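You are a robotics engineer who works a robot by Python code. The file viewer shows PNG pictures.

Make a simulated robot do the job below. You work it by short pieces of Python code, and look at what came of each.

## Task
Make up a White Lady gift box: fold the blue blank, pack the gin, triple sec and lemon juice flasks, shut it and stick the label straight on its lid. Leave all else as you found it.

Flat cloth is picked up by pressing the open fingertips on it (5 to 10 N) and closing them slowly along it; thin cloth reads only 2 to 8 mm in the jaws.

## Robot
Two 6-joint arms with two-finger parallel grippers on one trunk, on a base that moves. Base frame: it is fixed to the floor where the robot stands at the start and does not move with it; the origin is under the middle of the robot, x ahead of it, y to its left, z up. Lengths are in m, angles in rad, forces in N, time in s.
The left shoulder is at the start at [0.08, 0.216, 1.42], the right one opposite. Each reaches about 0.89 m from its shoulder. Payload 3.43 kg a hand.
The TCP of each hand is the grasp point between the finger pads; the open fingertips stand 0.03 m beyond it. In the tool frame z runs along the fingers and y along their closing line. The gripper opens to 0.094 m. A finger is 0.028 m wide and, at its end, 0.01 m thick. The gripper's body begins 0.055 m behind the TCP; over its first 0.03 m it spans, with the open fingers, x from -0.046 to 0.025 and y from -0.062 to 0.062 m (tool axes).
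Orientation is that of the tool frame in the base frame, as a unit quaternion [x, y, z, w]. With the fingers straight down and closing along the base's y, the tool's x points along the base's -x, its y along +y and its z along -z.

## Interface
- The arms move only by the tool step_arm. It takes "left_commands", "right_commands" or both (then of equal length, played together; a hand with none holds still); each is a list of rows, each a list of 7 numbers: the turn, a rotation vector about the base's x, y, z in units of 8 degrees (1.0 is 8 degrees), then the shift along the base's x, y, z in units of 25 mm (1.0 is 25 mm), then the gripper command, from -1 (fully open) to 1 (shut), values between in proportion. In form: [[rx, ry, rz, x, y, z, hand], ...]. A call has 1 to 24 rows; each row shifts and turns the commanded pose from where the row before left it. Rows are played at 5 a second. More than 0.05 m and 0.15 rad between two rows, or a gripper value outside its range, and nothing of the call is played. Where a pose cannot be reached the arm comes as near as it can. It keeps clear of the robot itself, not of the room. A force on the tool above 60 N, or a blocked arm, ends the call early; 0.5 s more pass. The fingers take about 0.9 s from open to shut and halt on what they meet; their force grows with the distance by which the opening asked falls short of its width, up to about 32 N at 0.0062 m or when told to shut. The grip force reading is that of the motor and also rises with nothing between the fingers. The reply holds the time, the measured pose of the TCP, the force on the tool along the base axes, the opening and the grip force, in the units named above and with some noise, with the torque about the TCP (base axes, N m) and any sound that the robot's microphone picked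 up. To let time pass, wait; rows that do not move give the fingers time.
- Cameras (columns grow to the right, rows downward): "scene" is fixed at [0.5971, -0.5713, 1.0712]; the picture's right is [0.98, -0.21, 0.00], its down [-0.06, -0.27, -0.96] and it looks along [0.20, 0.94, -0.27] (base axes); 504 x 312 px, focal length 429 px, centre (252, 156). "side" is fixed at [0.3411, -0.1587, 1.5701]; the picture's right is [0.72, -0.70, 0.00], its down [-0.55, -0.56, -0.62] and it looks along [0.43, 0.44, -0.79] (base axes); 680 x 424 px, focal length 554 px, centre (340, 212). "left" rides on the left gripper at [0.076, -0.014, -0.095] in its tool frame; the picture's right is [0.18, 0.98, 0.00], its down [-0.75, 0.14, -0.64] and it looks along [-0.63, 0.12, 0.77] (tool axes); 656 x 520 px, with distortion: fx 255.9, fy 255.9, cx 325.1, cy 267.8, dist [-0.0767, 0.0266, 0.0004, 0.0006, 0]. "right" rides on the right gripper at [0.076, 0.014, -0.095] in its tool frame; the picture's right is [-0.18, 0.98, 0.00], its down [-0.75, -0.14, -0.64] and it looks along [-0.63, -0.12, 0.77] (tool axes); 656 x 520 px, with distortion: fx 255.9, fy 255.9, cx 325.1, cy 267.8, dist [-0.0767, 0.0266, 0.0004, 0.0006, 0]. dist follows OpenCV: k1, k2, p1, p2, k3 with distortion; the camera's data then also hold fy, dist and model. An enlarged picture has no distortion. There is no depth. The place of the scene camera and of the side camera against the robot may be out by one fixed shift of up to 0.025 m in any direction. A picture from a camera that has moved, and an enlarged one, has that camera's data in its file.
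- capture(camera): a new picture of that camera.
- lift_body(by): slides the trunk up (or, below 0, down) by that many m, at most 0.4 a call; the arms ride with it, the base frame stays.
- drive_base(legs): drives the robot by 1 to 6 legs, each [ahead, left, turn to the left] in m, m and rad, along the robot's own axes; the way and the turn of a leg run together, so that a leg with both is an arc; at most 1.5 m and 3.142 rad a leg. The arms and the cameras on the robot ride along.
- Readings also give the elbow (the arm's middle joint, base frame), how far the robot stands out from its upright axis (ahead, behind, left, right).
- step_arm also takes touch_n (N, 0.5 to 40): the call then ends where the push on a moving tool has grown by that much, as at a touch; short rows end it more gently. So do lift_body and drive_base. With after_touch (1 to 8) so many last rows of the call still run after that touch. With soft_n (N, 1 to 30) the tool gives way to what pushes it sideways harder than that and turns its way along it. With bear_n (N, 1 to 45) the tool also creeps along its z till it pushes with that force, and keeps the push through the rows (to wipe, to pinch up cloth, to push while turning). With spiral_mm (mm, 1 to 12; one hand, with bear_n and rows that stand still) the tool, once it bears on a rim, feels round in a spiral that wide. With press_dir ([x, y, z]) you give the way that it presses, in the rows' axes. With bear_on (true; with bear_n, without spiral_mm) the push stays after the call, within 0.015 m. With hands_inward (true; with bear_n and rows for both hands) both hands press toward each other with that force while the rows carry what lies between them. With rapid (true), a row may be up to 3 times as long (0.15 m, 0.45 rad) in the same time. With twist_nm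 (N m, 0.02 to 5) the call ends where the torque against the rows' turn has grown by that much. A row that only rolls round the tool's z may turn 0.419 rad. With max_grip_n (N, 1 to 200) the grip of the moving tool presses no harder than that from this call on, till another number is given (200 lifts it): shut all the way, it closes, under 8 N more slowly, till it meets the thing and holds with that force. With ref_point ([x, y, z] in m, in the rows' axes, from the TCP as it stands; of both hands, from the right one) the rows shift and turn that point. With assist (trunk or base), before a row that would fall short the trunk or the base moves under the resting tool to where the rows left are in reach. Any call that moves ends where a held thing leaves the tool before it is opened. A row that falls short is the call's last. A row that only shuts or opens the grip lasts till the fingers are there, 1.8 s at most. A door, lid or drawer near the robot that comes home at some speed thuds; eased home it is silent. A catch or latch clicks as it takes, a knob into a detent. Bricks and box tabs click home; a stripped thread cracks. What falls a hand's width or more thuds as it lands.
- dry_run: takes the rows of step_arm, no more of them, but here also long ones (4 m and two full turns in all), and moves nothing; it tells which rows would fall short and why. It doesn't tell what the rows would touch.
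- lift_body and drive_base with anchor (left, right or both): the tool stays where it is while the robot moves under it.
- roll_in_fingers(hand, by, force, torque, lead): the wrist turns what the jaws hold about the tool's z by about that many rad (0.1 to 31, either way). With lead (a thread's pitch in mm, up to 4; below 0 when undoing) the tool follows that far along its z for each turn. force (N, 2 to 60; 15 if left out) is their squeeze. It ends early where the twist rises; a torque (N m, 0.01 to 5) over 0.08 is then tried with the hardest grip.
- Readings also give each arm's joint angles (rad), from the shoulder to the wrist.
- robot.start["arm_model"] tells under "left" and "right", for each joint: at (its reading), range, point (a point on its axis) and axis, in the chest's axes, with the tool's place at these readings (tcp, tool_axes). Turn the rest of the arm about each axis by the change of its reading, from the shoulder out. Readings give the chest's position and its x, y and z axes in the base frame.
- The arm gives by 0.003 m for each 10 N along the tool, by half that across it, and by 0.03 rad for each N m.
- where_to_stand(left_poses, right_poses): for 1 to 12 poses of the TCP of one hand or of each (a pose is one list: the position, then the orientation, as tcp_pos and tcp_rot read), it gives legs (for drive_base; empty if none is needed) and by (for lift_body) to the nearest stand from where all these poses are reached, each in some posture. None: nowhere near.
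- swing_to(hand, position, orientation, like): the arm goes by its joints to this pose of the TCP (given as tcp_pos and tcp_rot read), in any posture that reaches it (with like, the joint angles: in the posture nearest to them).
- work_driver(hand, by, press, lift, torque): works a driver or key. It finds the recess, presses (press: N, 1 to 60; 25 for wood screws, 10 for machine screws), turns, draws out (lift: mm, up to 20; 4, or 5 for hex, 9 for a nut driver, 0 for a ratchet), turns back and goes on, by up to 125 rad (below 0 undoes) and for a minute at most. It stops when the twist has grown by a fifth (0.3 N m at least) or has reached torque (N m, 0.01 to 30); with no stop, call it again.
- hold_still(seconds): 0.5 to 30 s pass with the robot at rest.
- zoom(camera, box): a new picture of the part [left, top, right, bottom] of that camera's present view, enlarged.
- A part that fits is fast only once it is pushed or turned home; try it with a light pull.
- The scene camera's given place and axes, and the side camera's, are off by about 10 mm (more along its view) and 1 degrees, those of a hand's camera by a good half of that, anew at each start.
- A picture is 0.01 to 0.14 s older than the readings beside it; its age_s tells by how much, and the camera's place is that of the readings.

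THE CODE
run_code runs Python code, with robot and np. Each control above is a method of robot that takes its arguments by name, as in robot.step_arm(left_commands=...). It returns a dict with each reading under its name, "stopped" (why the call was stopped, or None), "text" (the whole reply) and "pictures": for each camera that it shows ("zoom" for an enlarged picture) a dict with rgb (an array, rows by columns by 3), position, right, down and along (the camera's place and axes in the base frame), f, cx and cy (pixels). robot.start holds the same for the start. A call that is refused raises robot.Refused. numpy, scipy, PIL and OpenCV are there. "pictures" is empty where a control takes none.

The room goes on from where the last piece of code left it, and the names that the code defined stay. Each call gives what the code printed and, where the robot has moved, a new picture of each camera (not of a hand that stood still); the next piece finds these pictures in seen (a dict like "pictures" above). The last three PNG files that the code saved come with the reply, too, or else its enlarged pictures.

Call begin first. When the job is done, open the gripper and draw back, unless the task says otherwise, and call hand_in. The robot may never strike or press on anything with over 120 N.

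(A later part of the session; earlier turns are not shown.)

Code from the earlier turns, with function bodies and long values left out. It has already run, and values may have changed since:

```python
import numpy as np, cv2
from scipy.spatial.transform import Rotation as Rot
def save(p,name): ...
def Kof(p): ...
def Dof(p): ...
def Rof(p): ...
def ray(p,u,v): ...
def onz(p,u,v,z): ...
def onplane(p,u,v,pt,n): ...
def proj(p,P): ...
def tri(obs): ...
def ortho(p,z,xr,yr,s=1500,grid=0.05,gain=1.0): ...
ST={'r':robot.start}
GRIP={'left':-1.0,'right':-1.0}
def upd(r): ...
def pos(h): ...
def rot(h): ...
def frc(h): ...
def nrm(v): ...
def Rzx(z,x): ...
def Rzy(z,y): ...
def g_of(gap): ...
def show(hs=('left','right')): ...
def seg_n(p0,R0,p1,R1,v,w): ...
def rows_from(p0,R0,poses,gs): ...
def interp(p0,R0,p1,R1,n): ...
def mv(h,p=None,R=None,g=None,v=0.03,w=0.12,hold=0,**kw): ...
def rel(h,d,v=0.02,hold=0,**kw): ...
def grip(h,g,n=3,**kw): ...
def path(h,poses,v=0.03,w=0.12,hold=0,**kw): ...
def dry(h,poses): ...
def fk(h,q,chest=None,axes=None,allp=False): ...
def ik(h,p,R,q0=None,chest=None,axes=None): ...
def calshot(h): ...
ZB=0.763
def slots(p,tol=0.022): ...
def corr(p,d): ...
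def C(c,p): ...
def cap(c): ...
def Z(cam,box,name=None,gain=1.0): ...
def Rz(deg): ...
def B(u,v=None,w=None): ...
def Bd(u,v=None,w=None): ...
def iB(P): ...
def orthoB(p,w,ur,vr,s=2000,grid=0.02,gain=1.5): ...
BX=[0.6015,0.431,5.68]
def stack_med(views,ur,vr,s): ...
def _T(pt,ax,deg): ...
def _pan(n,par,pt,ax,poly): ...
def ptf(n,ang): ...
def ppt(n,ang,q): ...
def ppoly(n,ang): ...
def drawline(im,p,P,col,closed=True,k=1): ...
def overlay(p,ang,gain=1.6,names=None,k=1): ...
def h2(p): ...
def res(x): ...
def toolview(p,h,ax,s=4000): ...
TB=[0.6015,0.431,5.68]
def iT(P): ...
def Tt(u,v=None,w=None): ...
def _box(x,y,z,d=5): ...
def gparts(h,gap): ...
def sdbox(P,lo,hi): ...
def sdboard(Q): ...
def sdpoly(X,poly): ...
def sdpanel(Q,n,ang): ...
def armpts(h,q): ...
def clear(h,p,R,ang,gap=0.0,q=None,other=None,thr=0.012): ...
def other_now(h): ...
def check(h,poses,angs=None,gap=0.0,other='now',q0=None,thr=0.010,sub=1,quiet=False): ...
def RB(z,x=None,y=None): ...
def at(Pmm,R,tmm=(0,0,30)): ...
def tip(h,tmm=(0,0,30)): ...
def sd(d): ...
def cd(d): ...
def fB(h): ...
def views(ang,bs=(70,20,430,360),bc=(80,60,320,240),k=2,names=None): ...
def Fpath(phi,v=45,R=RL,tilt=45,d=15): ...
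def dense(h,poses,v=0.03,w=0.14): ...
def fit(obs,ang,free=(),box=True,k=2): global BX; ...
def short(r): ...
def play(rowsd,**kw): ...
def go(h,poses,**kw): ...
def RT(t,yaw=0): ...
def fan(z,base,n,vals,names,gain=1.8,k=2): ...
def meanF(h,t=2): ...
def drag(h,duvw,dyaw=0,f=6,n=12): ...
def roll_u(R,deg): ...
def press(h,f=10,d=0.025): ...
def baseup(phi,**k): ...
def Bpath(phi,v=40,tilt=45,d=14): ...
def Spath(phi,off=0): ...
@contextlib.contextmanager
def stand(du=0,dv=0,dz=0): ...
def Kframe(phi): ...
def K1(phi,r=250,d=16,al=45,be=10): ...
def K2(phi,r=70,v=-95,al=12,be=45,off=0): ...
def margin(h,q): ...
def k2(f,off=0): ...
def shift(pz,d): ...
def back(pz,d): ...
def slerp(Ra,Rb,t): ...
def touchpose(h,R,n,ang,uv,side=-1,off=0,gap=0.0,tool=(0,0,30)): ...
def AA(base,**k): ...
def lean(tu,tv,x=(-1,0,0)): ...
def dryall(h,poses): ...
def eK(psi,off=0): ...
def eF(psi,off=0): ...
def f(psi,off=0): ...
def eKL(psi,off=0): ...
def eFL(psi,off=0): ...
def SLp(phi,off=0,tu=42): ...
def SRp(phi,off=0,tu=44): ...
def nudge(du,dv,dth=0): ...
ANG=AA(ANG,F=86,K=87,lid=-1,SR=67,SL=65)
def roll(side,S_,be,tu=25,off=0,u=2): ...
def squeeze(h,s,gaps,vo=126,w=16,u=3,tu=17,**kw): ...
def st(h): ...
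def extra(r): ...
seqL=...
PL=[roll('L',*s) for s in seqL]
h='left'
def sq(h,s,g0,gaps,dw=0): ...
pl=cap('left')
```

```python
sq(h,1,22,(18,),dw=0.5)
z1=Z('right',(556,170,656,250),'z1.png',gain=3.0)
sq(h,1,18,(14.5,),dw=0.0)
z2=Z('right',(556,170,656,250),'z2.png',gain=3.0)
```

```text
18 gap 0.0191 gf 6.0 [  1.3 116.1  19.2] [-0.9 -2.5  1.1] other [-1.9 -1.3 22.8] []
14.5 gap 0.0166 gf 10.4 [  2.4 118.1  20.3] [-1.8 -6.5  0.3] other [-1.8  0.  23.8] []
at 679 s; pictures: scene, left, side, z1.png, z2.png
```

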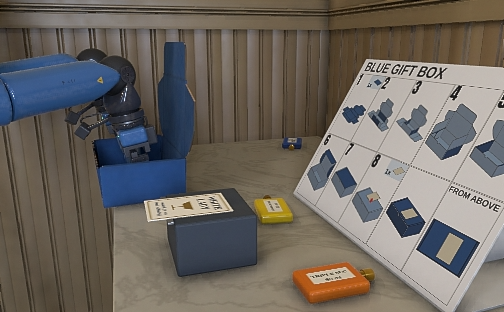

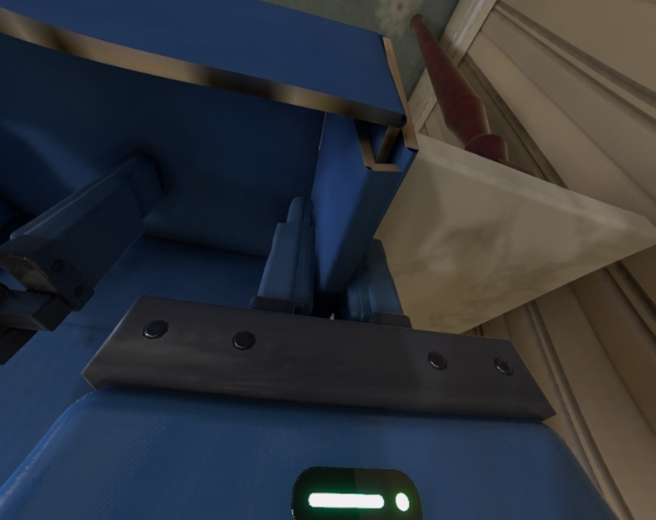

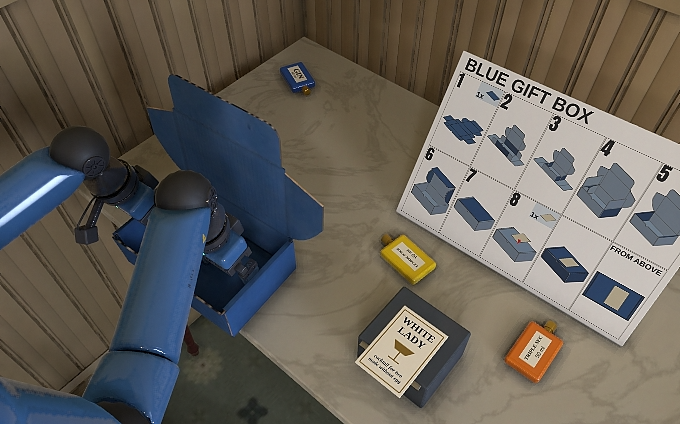

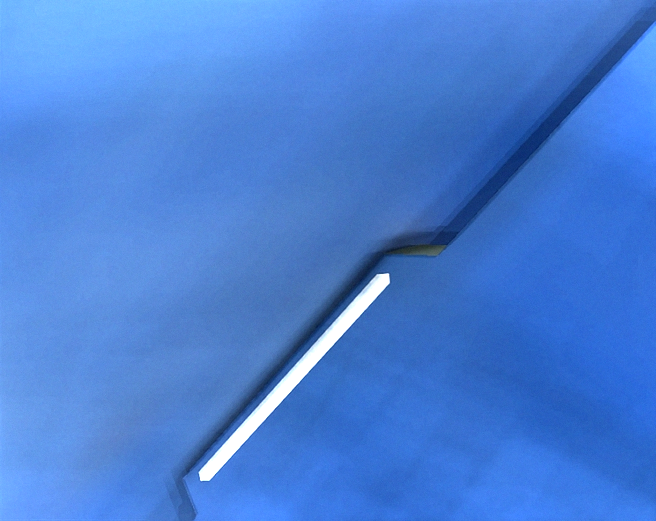

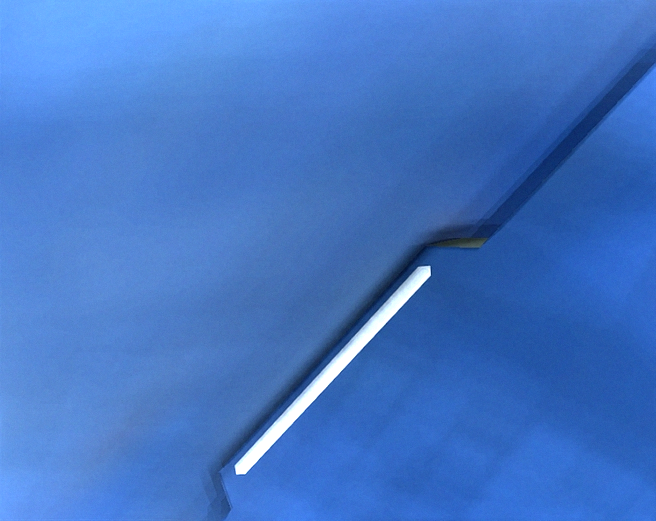

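```python
GRIP[h]=g_of(0.010); r=rel(h,Bd([0,0.001,0]),hold=4); st(h)
z1=Z('right',(556,170,656,250),'z1.png',gain=3.0)
GRIP[h]=g_of(0.004); r=rel(h,Bd([0,0.0,0]),hold=4); st(h)
z2=Z('right',(556,170,656,250),'z2.png',gain=3.0)
```

```text
gap 0.0154 gf 32.1 [  2.3 118.5  20.2] [-1.6 -8.3  0. ] other [-2.1  0.4 24.1] []
gap 0.0155 gf 32.4 [  2.3 118.5  20.2] [-1.  -8.5 -0.7] other [-1.  -0.1 24. ] []
at 682 s; pictures: scene, side, z1.png, z2.png
```

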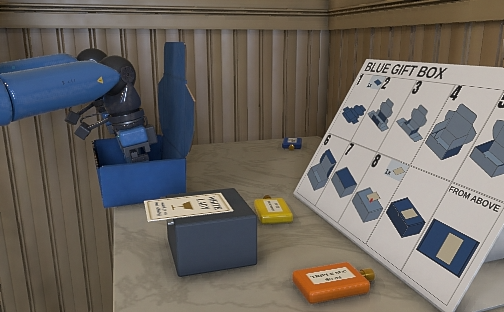

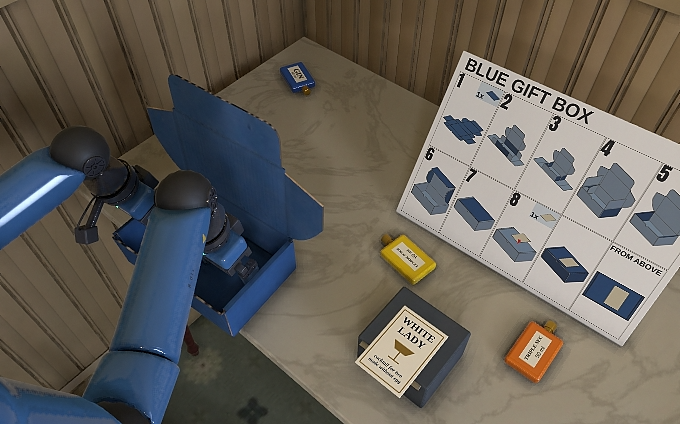

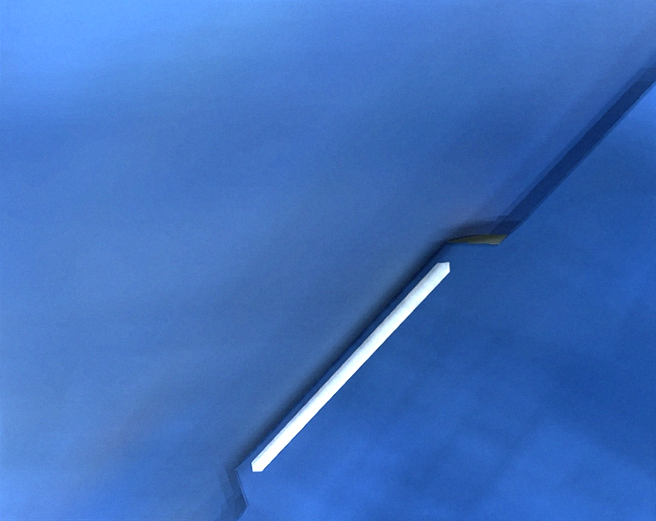

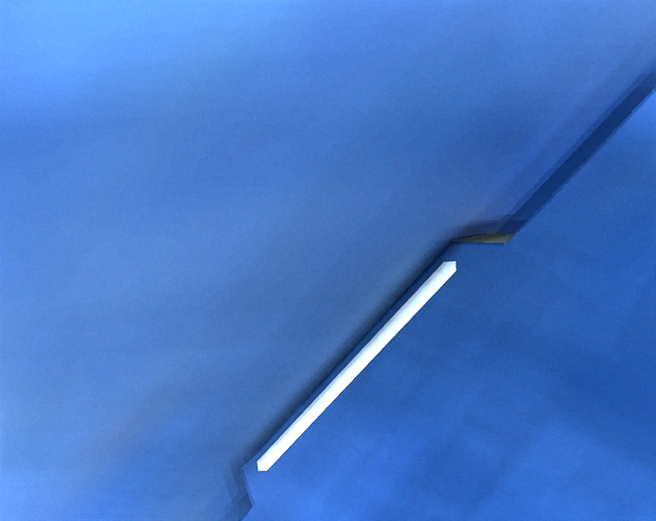

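```python
print(Rz(-BX[2]).apply(ST['r']['left_ft_torque']), (Rz(-BX[2])*rot('left')).as_matrix().round(3))
z1=Z('left',(290,60,450,220),'z1.png',gain=2.5)
z2=Z('left',(240,180,420,330),'z2.png',gain=3.0)
A=AA(ANG,SL=90,TL=70,IL=110)
z3=Z('right',(556,170,656,250)); save(overlay(z3,A,gain=3,names=['base','IL']),'z3.png')
for nm,px in (('tip front',(455,243)),('tip back',(243,462))):
    print(nm,(iB(onz(z3,*px,ZB))*1000).round(1))
```

```text
[-0.2556 -0.0661  0.12  ] [[-0.959 -0.006  0.283]
 [-0.016  0.999 -0.031]
 [-0.283 -0.035 -0.958]]
tip front [ 27.8 111.7   0. ]
tip back [ 53.3 111.2   0. ]
at 682 s; pictures: z1.png, z2.png, z3.png
```

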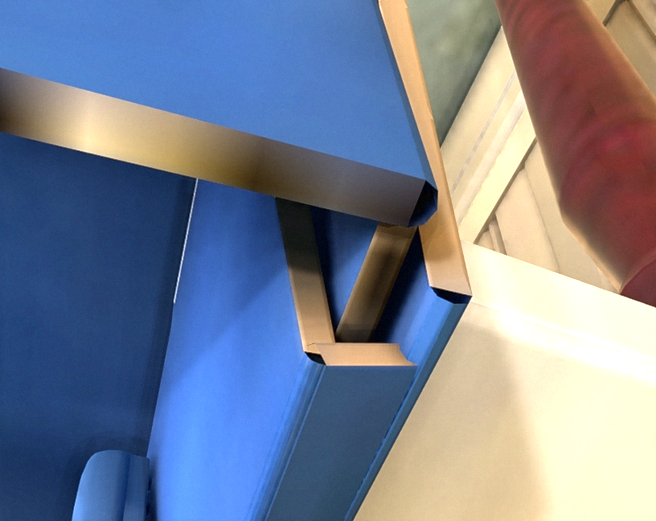

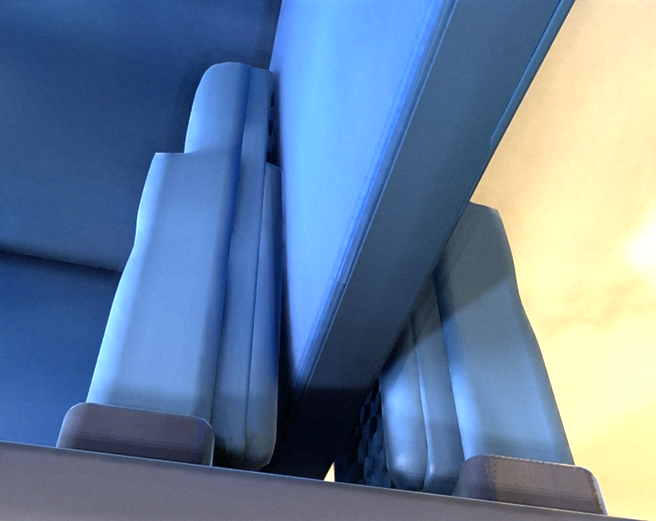

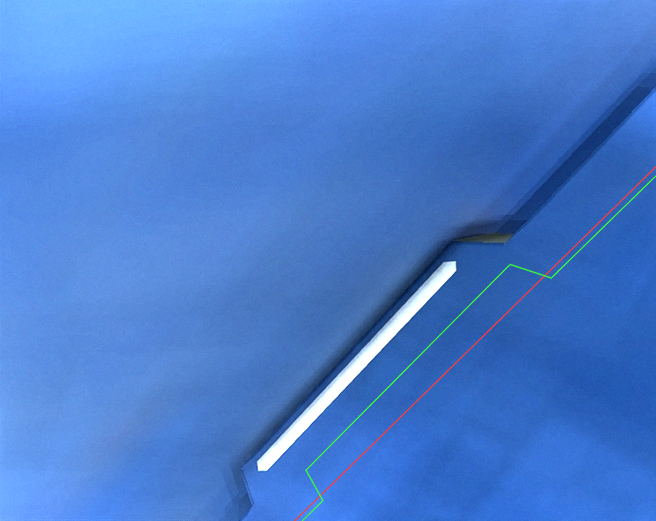

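```python
def rollu(deg): return Rot.from_rotvec(Bd([np.radians(deg),0,0]))
Rn=rollu(5)*RT(17)
print((Rz(-BX[2])*Rn).as_matrix().round(3))
GRIP[h]=g_of(0.021)
tg=at([2.5,110.8,20],Rn,(0,-10.5,30))
r=path(h,[tg],v=0.002,w=0.03,hold=3); st(h)
z1=Z('right',(556,170,656,250),'z1.png',gain=3.0)
GRIP[h]=g_of(0.015); r=rel(h,Bd([0,0.002,0]),v=0.001,hold=4); st(h)
z2=Z('right',(556,170,656,250),'z2.png',gain=3.0)
```

```text
[[-0.956  0.     0.292]
 [ 0.025  0.996  0.083]
 [-0.291  0.087 -0.953]]
gap 0.0213 gf 0.8 [  3.  123.6  20.1] [ 0.2 -1.   0.2] other [-1.1 -2.1 23.2] []
gap 0.0163 gf 5.7 [  2.8 123.3  19.9] [ 0.9 -5.7 -0.2] other [-2.7  0.2 24.8] []
at 685 s; pictures: scene, left, side, z1.png, z2.png
```

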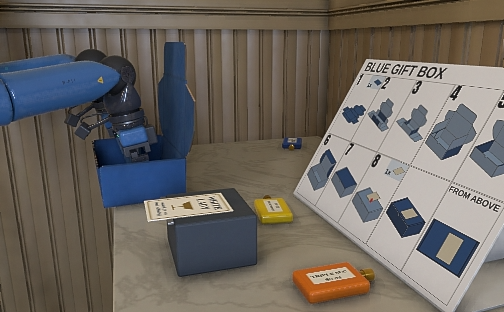

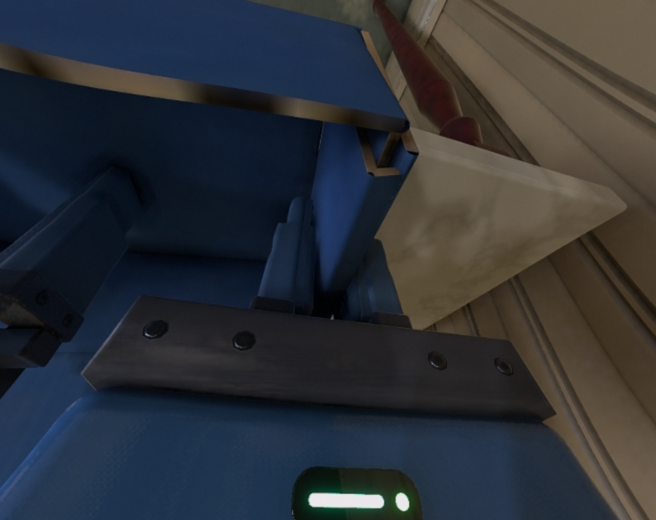

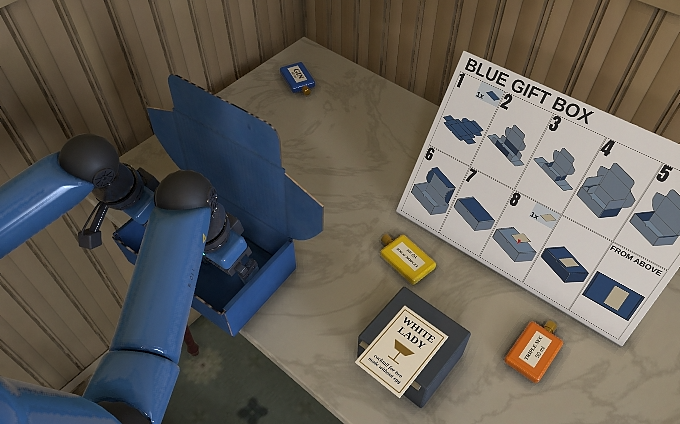

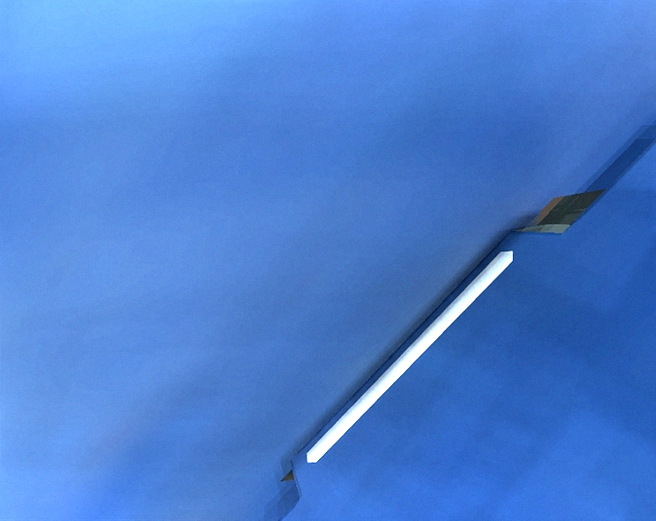

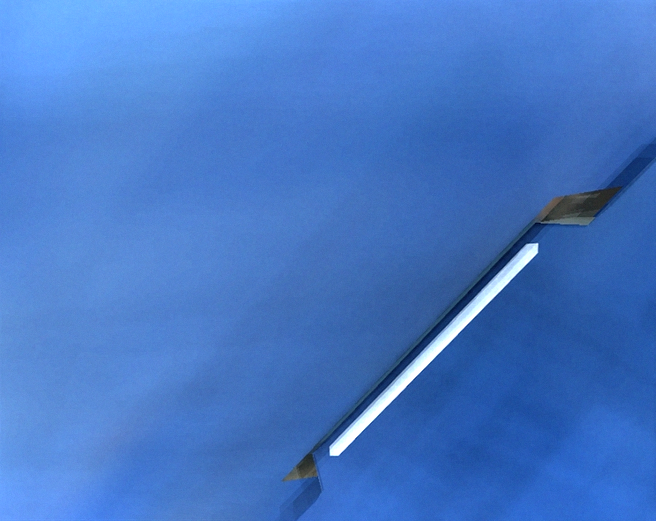

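```python
r=rel(h,[0,0,-0.003],v=0.001,hold=2); st(h)
z1=Z('right',(556,170,656,250),'z1.png',gain=3.0)
r=rel(h,[0,0,-0.003],v=0.001,hold=2); st(h)
z2=Z('right',(556,170,656,250),'z2.png',gain=3.0)
```

```text
gap 0.0166 gf 5.9 [  3.2 123.6  19.2] [-0.9 -5.3  2.6] other [-2.2 -0.  23.6] []
gap 0.0166 gf 6.1 [  0.9 123.4  18.4] [-1.2 -5.3  6.4] other [-1.6 -2.2 25.7] ['heard: click, click']
at 688 s; pictures: scene, side, z1.png, z2.png
```

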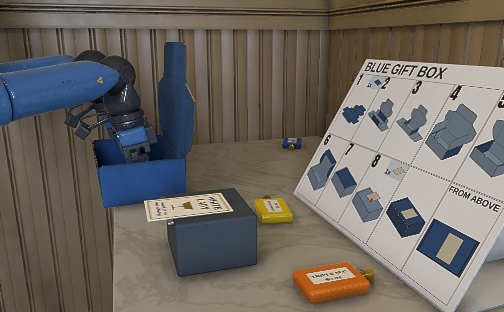

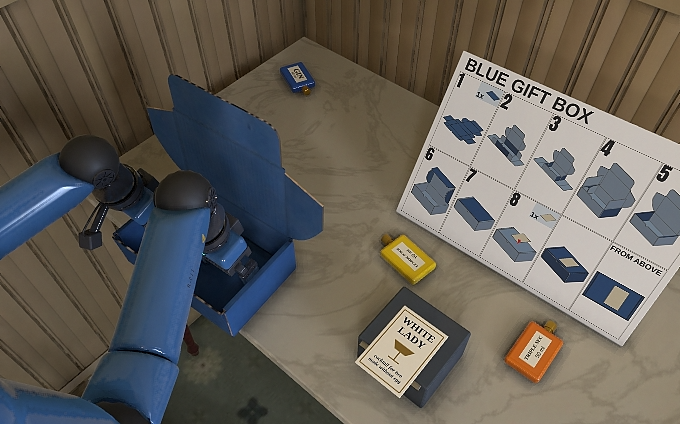

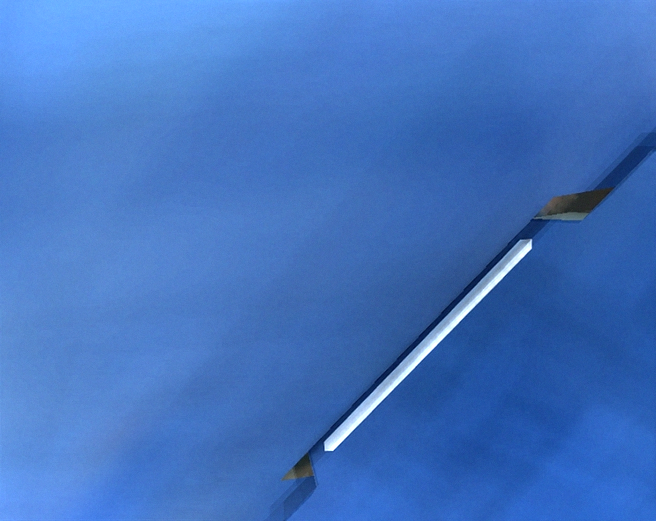

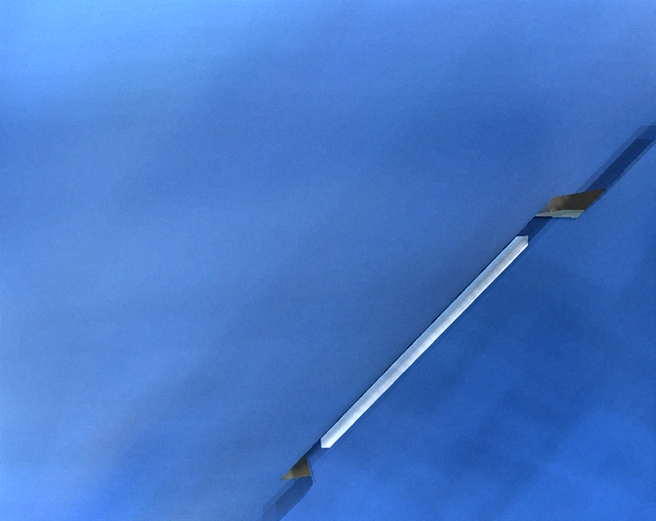

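```python
r=rel(h,[0,0,-0.004],v=0.001,hold=2); st(h)
z1=Z('right',(556,170,656,250),'z1.png',gain=3.0)
GRIP[h]=g_of(0.034); rel(h,[0,0,0.003],hold=4); st(h)
ANG.update(SL=90,TL=90,IL=90)
go(h,[at([3,119,30],RT(17)),at([3,119,95],RT(17)),at([3,116,95],RT(8))],v=0.015,hold=2); st(h)
grip(h,1,5); mv(h,*at([3,116,90],RT(8)),hold=2); st(h)
r=rel(h,[0,0,-0.016],v=0.001,touch_n=15); st(h)
z2=Z('right',(556,170,656,250),'z2.png',gain=3.0)
rel(h,[0,0,0.02],v=0.005,hold=1); st(h)
z3=Z('right',(556,170,656,250),'z3.png',gain=3.0)
```

```text
gap 0.0166 gf 6.1 [  2.3 123.9  15.2] [-0.7 -5.4  8.5] other [-1.1 -0.8 25.6] []
gap 0.0346 gf 0.1 [  1.8 125.4  12.6] [-0.  -0.6  0.5] other [-2.1 -2.7 25.6] []
gap 0.0346 gf 0.2 [  3.8 116.1  95.8] [-0.7 -0.2 -0.4] other [-1.2  0.3 22.6] []
gap 0.0001 gf 24.9 [  3.4 115.8  90.2] [-0.7  0.8  0.5] other [-1.3  0.7 24.1] []
gap 0.0001 gf 25.1 [  2.4 116.   78.7] [-1.9  0.2 11. ] other [ 0.5  0.9 24.4] []
gap 0.0001 gf 24.5 [  2.2 115.4  93.9] [-0.5 -1.2  0.1] other [-1.1 -0.4 26.7] []
at 699 s; pictures: scene, left, side, z1.png, z2.png, z3.png
```

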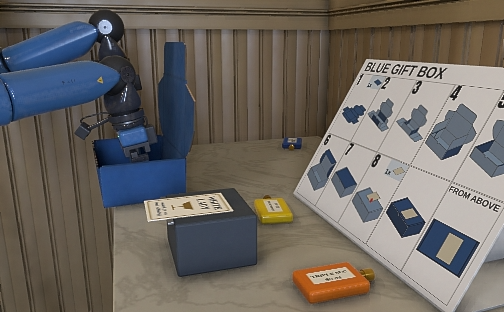

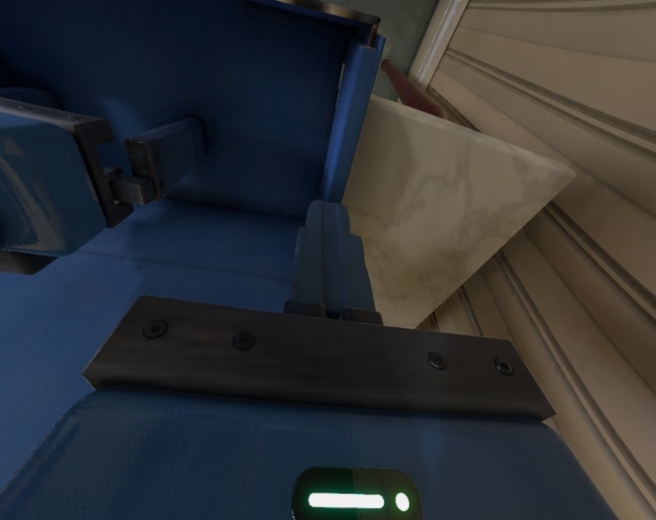

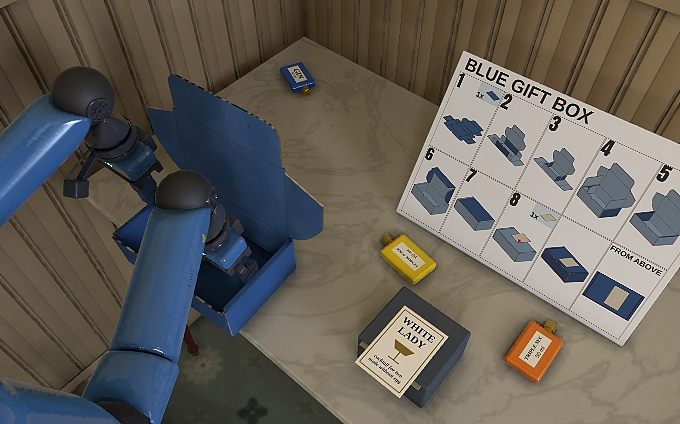

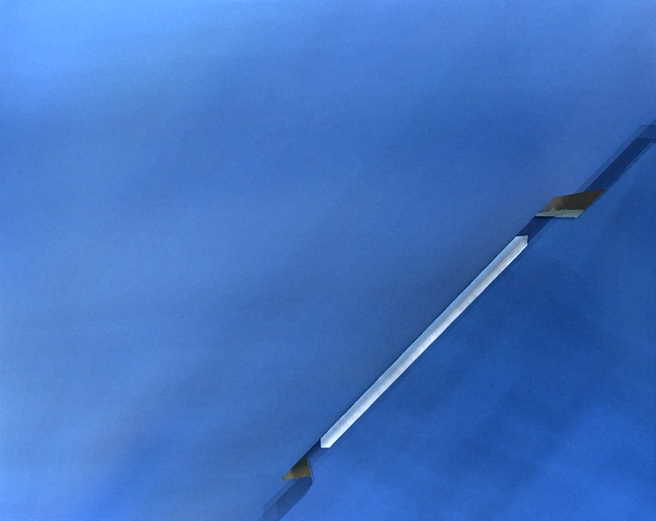

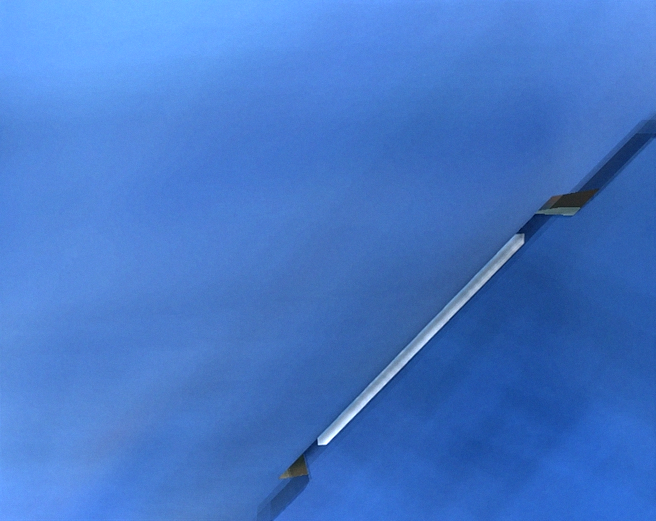

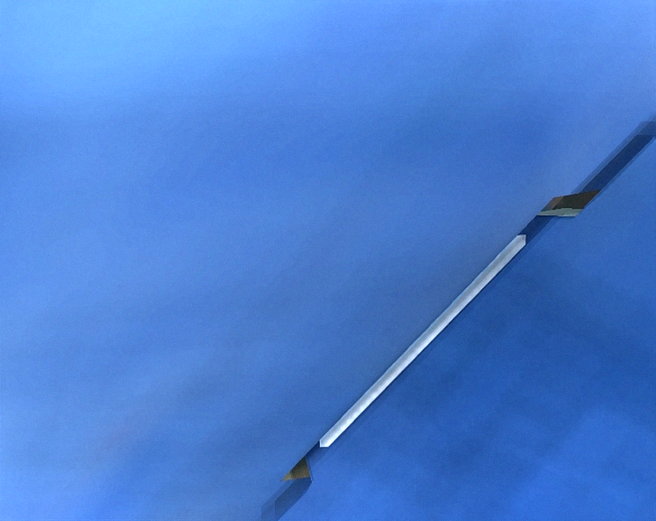

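```python
mv(h,*at([3,115,86],RT(8)),hold=2); st(h)
r=rel(h,[0,0,-0.016],v=0.001,touch_n=24); st(h)
z1=Z('right',(556,170,656,250),'z1.png',gain=3.0)
r=upd(robot.hold_still(seconds=3)); st(h)
rel(h,[0,0,0.025],v=0.005,hold=1); st(h)
z2=Z('right',(556,170,656,250),'z2.png',gain=3.0)
z3=Z('right',(90,100,210,220),'z3.png',gain=3.5)
```

```text
gap 0.0001 gf 25.3 [  3.5 116.6  86.1] [ 0.3  0.6 -0.4] other [-1.1 -0.7 26.5] []
gap 0.0001 gf 24.6 [  5.2 115.7  77.7] [-3.1  0.4 17.6] other [ 2.   1.7 23.7] []
gap 0.0001 gf 25.2 [  5.3 115.7  77.6] [-3.6  0.2 18.2] other [ 1.2  1.3 23.3] []
gap 0.0001 gf 25.5 [  3.9 115.7  95. ] [ 0.4  0.2 -0.1] other [-1.2  0.  25.9] []
at 708 s; pictures: scene, side, z1.png, z2.png, z3.png
```

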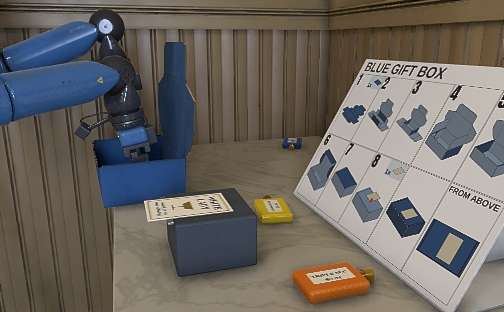

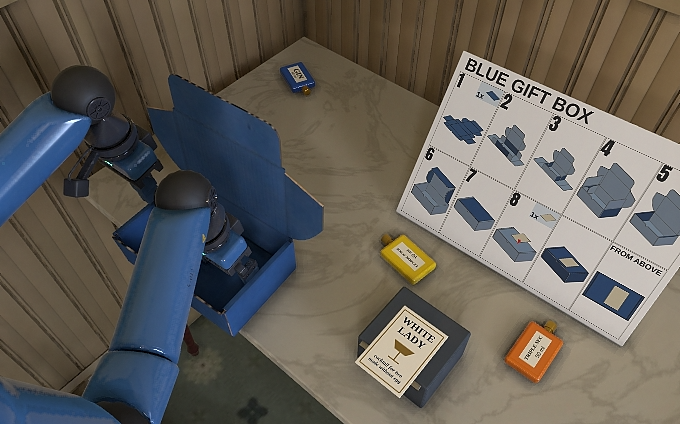

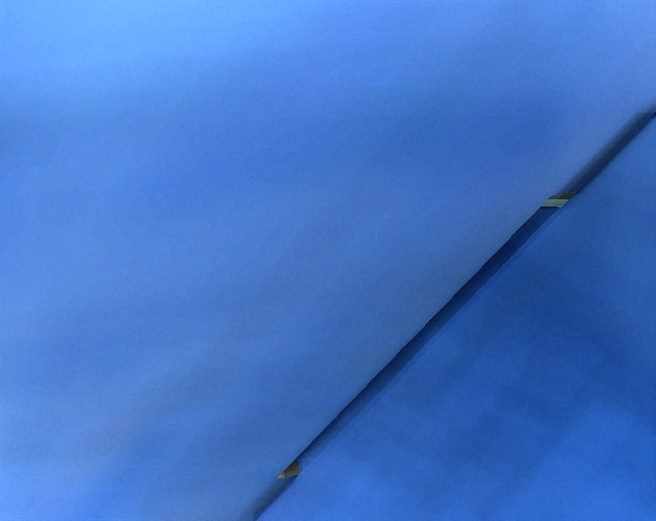

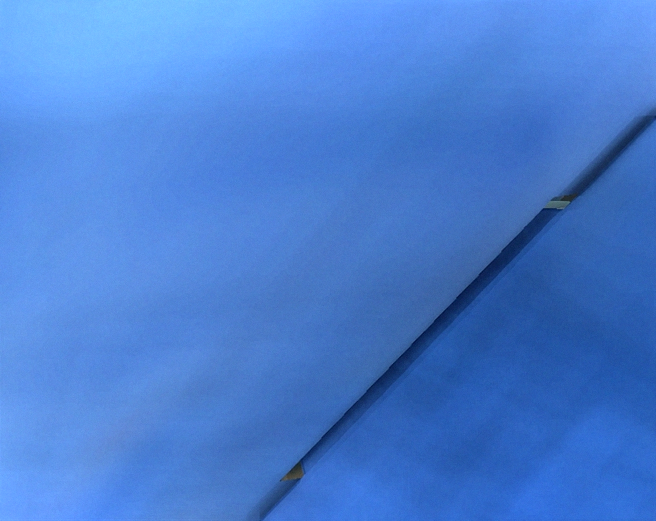

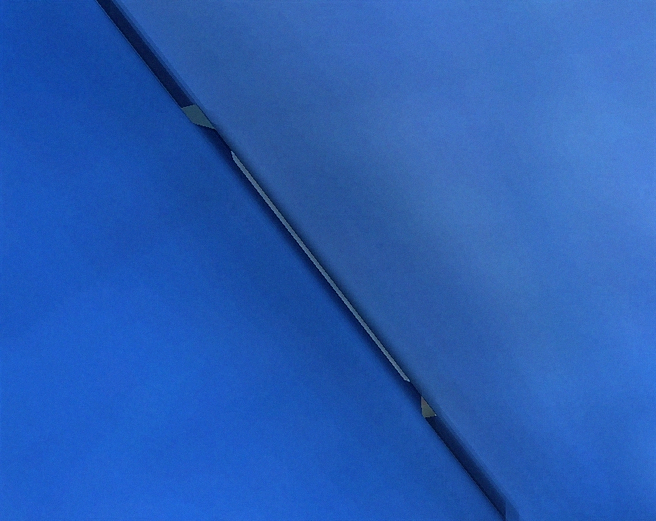

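```python
go('left',[at([-10,150,150],RT(25))],v=0.03)
h='right'
rel(h,[0,0,0.03],v=0.006,hold=1); st(h)
go(h,[at([8,-42,100],RT(10))],v=0.02); GRIP[h]=1
go(h,[at([3,-115.5,100],RT(8))],v=0.02,hold=3); mv(h,*at([3,-115.5,86],RT(8)),hold=2); st(h)
r=rel(h,[0,0,-0.016],v=0.001,touch_n=24); st(h)
r=upd(robot.hold_still(seconds=2)); st(h)
rel(h,[0,0,0.025],v=0.005,hold=1); st(h)
pl=cap('left'); save(np.clip(pl['rgb']*2.5,0,255).astype(np.uint8),'z2.png')
```

```text
gap 0.094 gf 0.0 [  7.6 -41.8  20.1] [ 0.3 -0.2 -1. ] other [ 0.5  0.8 -0.6] []
gap 0.0001 gf 22.9 [   3.2 -116.4   85.7] [0.1 0.2 0.8] other [-0.4  0.7  0.1] []
gap 0.0001 gf 22.8 [   2.3 -115.6   78.7] [-1.7  0.4 19.2] other [ 0.3 -0.2  1.1] []
gap 0.0001 gf 23.5 [   2.3 -115.5   78.7] [ 0.3 -0.1 18.8] other [ 0.  -0.4  0.4] []
gap 0.0001 gf 23.4 [   3.  -116.5   94.6] [-0.1  0.  -0.4] other [ 0.1  0.1 -0.6] []
at 721 s; pictures: scene, right, left, side, z2.png
```

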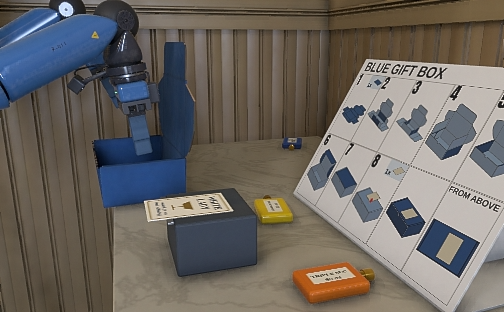

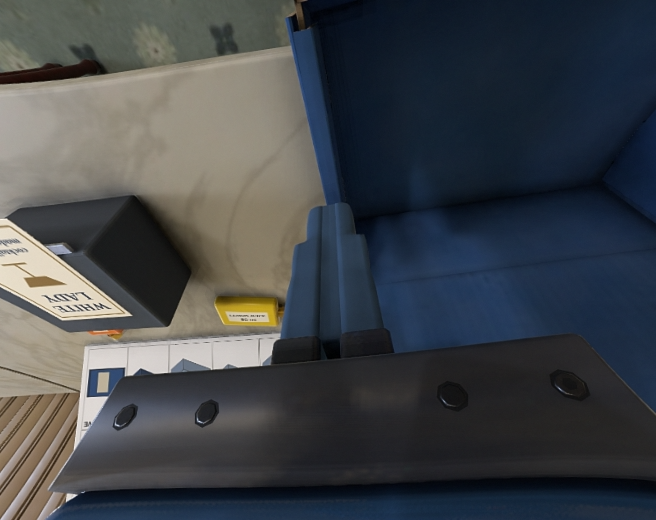

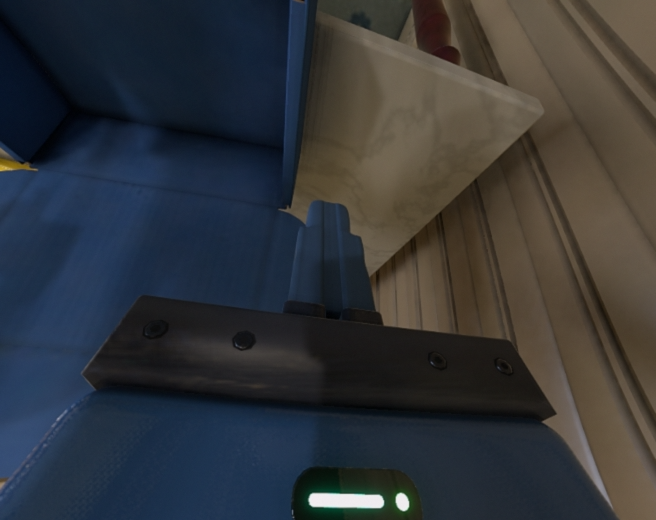

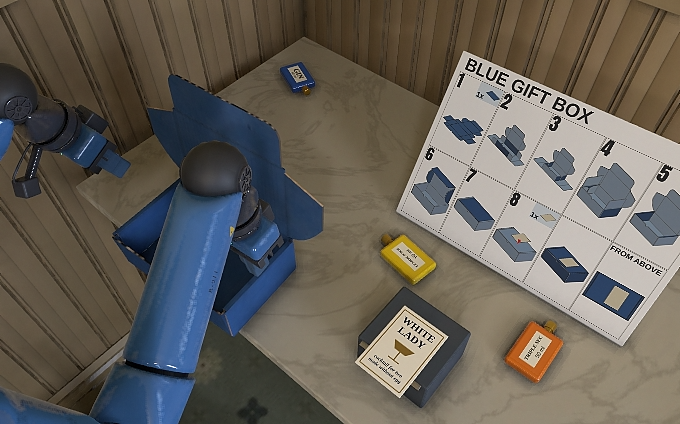

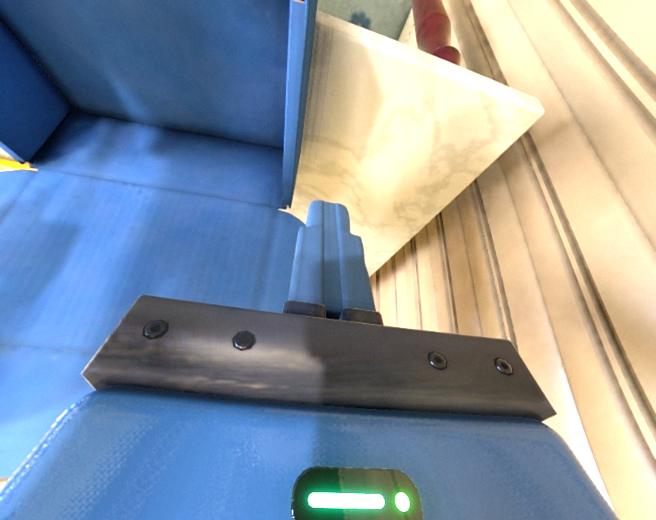

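```python
P=[at([0,60,130],RT(22)),at([0,50,60],RT(15))]
check('left',P,ANG)
go('left',P,v=0.025,hold=1)
pl=cap('left')
uv=proj(pl,B(np.array([[41,-113,0],[-41,-113,0],[41,113,0],[-41,113,0]])/1000)); print(uv)
for i,(x,y) in enumerate(uv[[0,1,3]]):
    x0=int(np.clip(x-50,0,556)); y0=int(np.clip(y-40,0,440))
    Z('left',(x0,y0,x0+100,y0+80),'z%d.png'%(i+1),gain=4)
```

```text
0 B [-11.  60. 158.] err 0.000 [-0.49  0.08  1.98 -0.12 -1.69  0.29] {}
1 B [-8. 50. 89.] err 0.000 [-0.49  0.11  1.74 -0.08 -1.6   0.31] {}
[[117.1011 170.7667]
 [ 35.7317  29.2496]
 [389.7869 219.2769]
 [440.2516 128.5821]]
at 723 s; pictures: scene, left, side, z1.png, z2.png, z3.png
```

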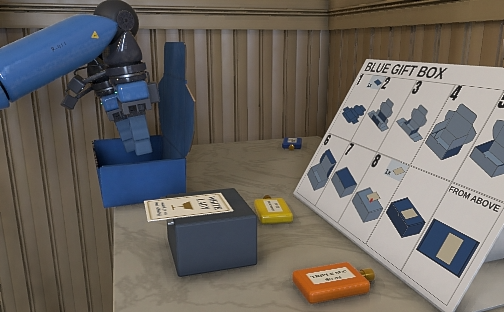

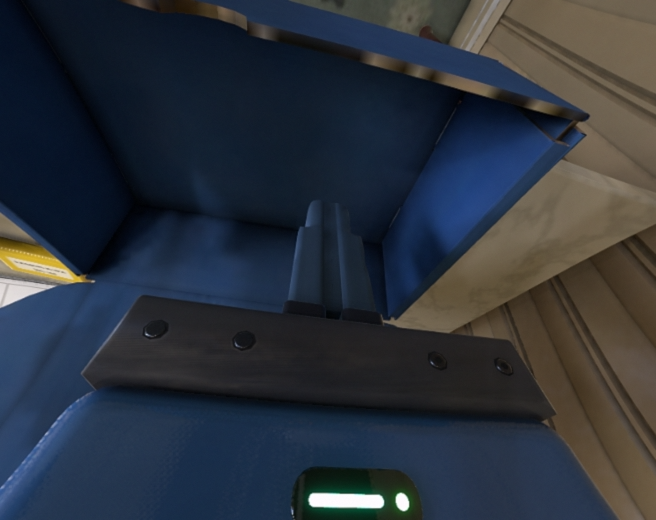

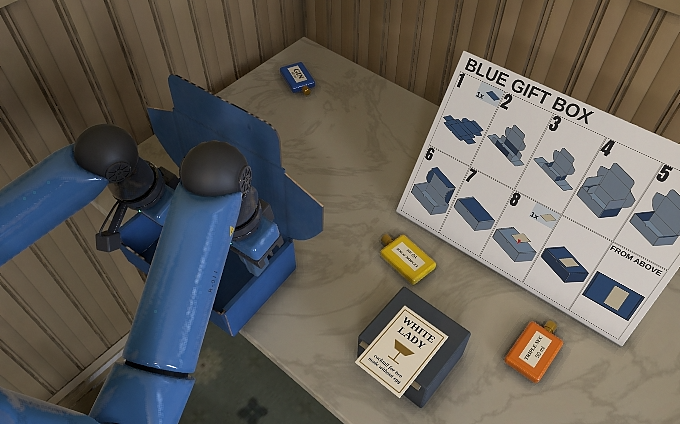

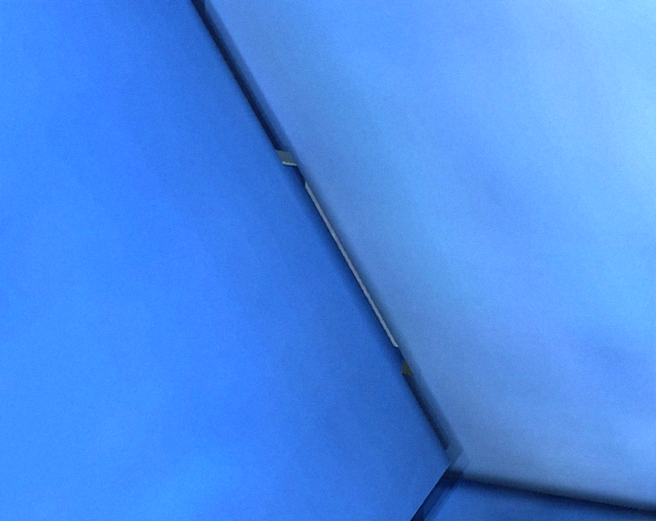

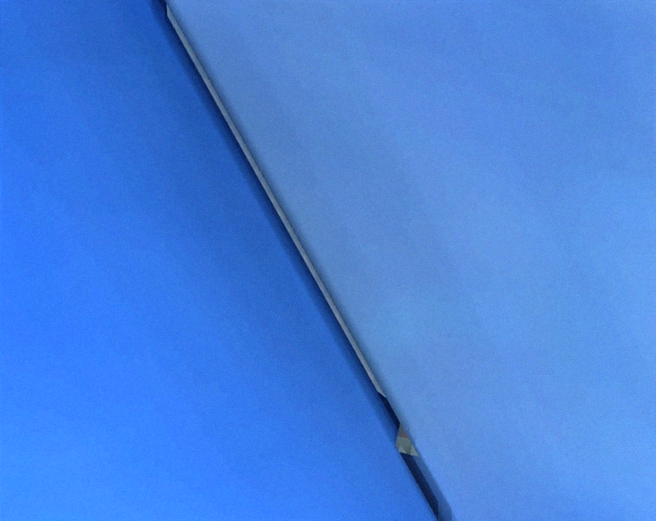

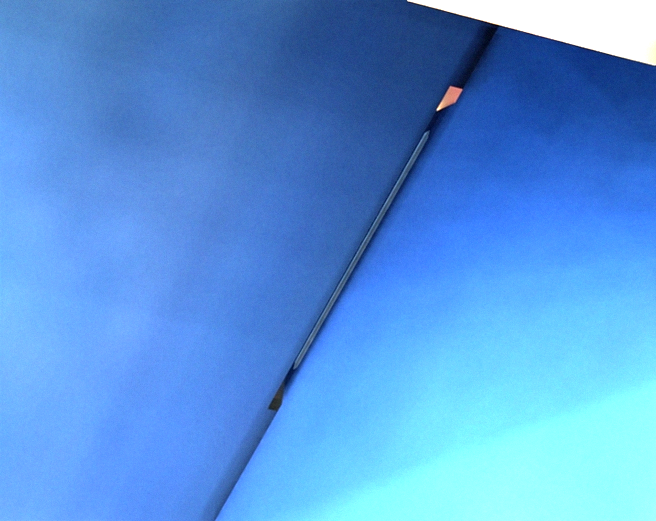

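```python
mv(h,*at([3,-111.5,86],RT(8)),hold=2); st(h)
r=rel(h,[0,0,-0.016],v=0.001,touch_n=26); st(h)
x,y=uv[0]; Z('left',(x-50,y-40,x+50,y+40),'z1.png',gain=4)
r=upd(robot.hold_still(seconds=2)); st(h)
rel(h,[0,0,0.025],v=0.005,hold=1); st(h)
Z('left',(x-50,y-40,x+50,y+40),'z2.png',gain=4)
z3=Z('right',(260,0,360,80),'z3.png',gain=2)
```

```text
gap 0.0001 gf 23.2 [   3.4 -112.4   85.2] [0.  0.8 0. ] other [0.4 0.6 0.1] []
gap 0.0001 gf 23.1 [   2.1 -111.1   79.2] [-0.5 -0.  18.8] other [-0.5  0.2 -0.2] []
gap 0.0001 gf 23.1 [   2.1 -111.1   79.1] [-0.3 -0.1 17.6] other [ 0.1 -0.  -0.1] []
gap 0.0001 gf 23.3 [   3.3 -111.6   95.5] [-0.1  0.3 -0.8] other [ 0.5  0.  -0.1] []
at 731 s; pictures: scene, right, side, z1.png, z2.png, z3.png
```

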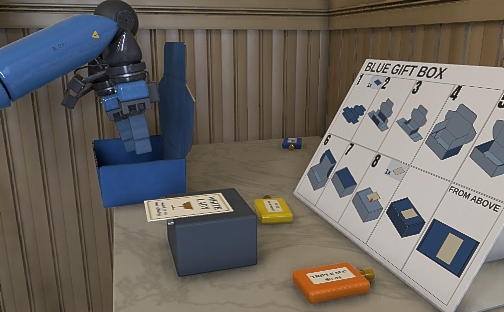

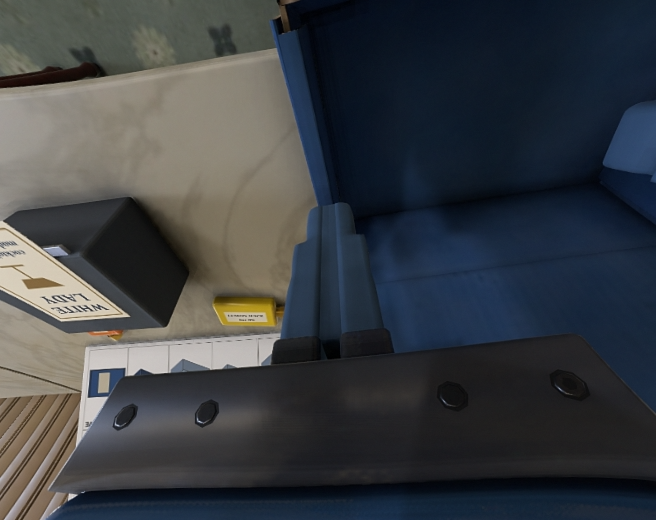

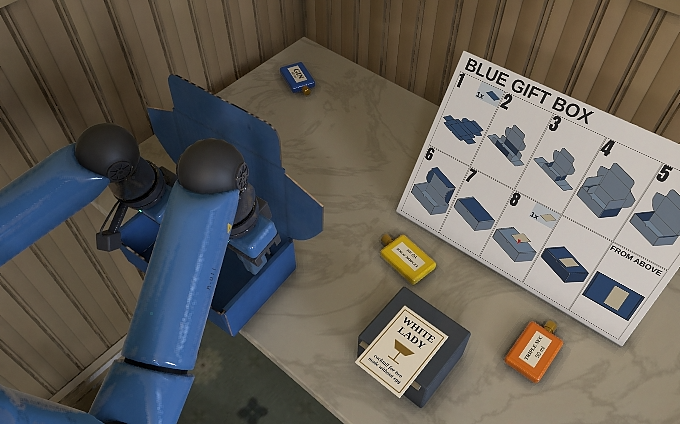

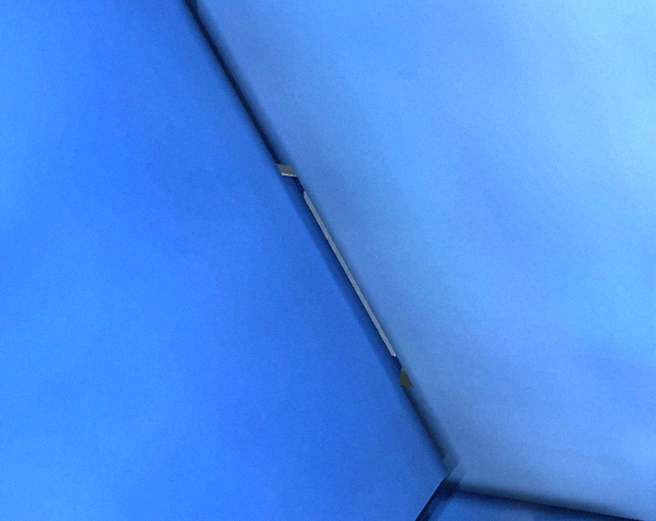

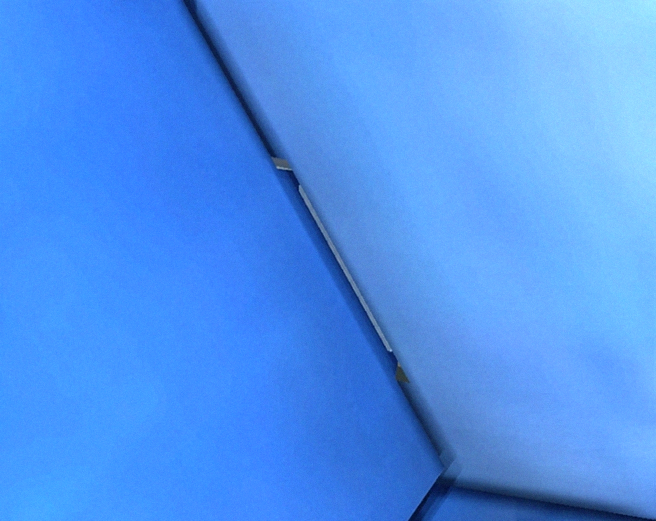

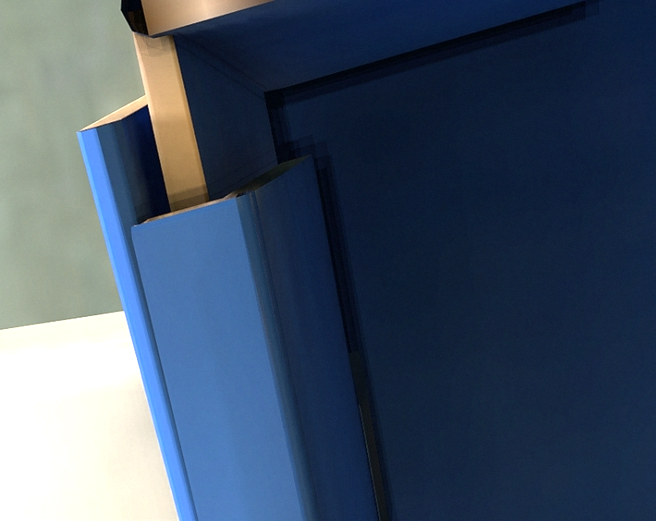

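```python
go('left',[at([0,60,130],RT(22)),at([-70,170,170],RT(35))],v=0.03)
GRIP[h]=g_of(0.034)
go(h,[at([3,-119,100],RT(12))],v=0.02,hold=4)
go(h,[at([3,-119,40],RT(12))],v=0.015,hold=1); st(h)
grip(h,1,6,max_grip_n=14); st(h)
# relative pose of box in hand
B0=list(BX); tgt=Tt(-0.020,-0.100,0); B1=[tgt[0],tgt[1],TB[2]]
def carry(h,B0,B1,dz=0):
    Rr=Rz(B1[2]-B0[2]); c0=np.array([B0[0],B0[1],ZB]); c1=np.array([B1[0],B1[1],ZB+dz])
    return (c1+Rr.apply(pos(h)-c0),Rr*rot(h))
tp=carry(h,B0,B1)
print(dryall(h,dense(h,[tp])))
```

```text
gap 0.034 gf 0.0 [   3.1 -119.8   39.6] [-0.3  0.2  0.2] other [0.  0.1 0.8] []
gap 0.0138 gf 12.0 [   3.4 -120.3   40. ] [-1.1  0.6  0.3] other [ 0.1  0.4 -0.5] []
every row is in reach
True
at 738 s; pictures: scene, right, left, side
```

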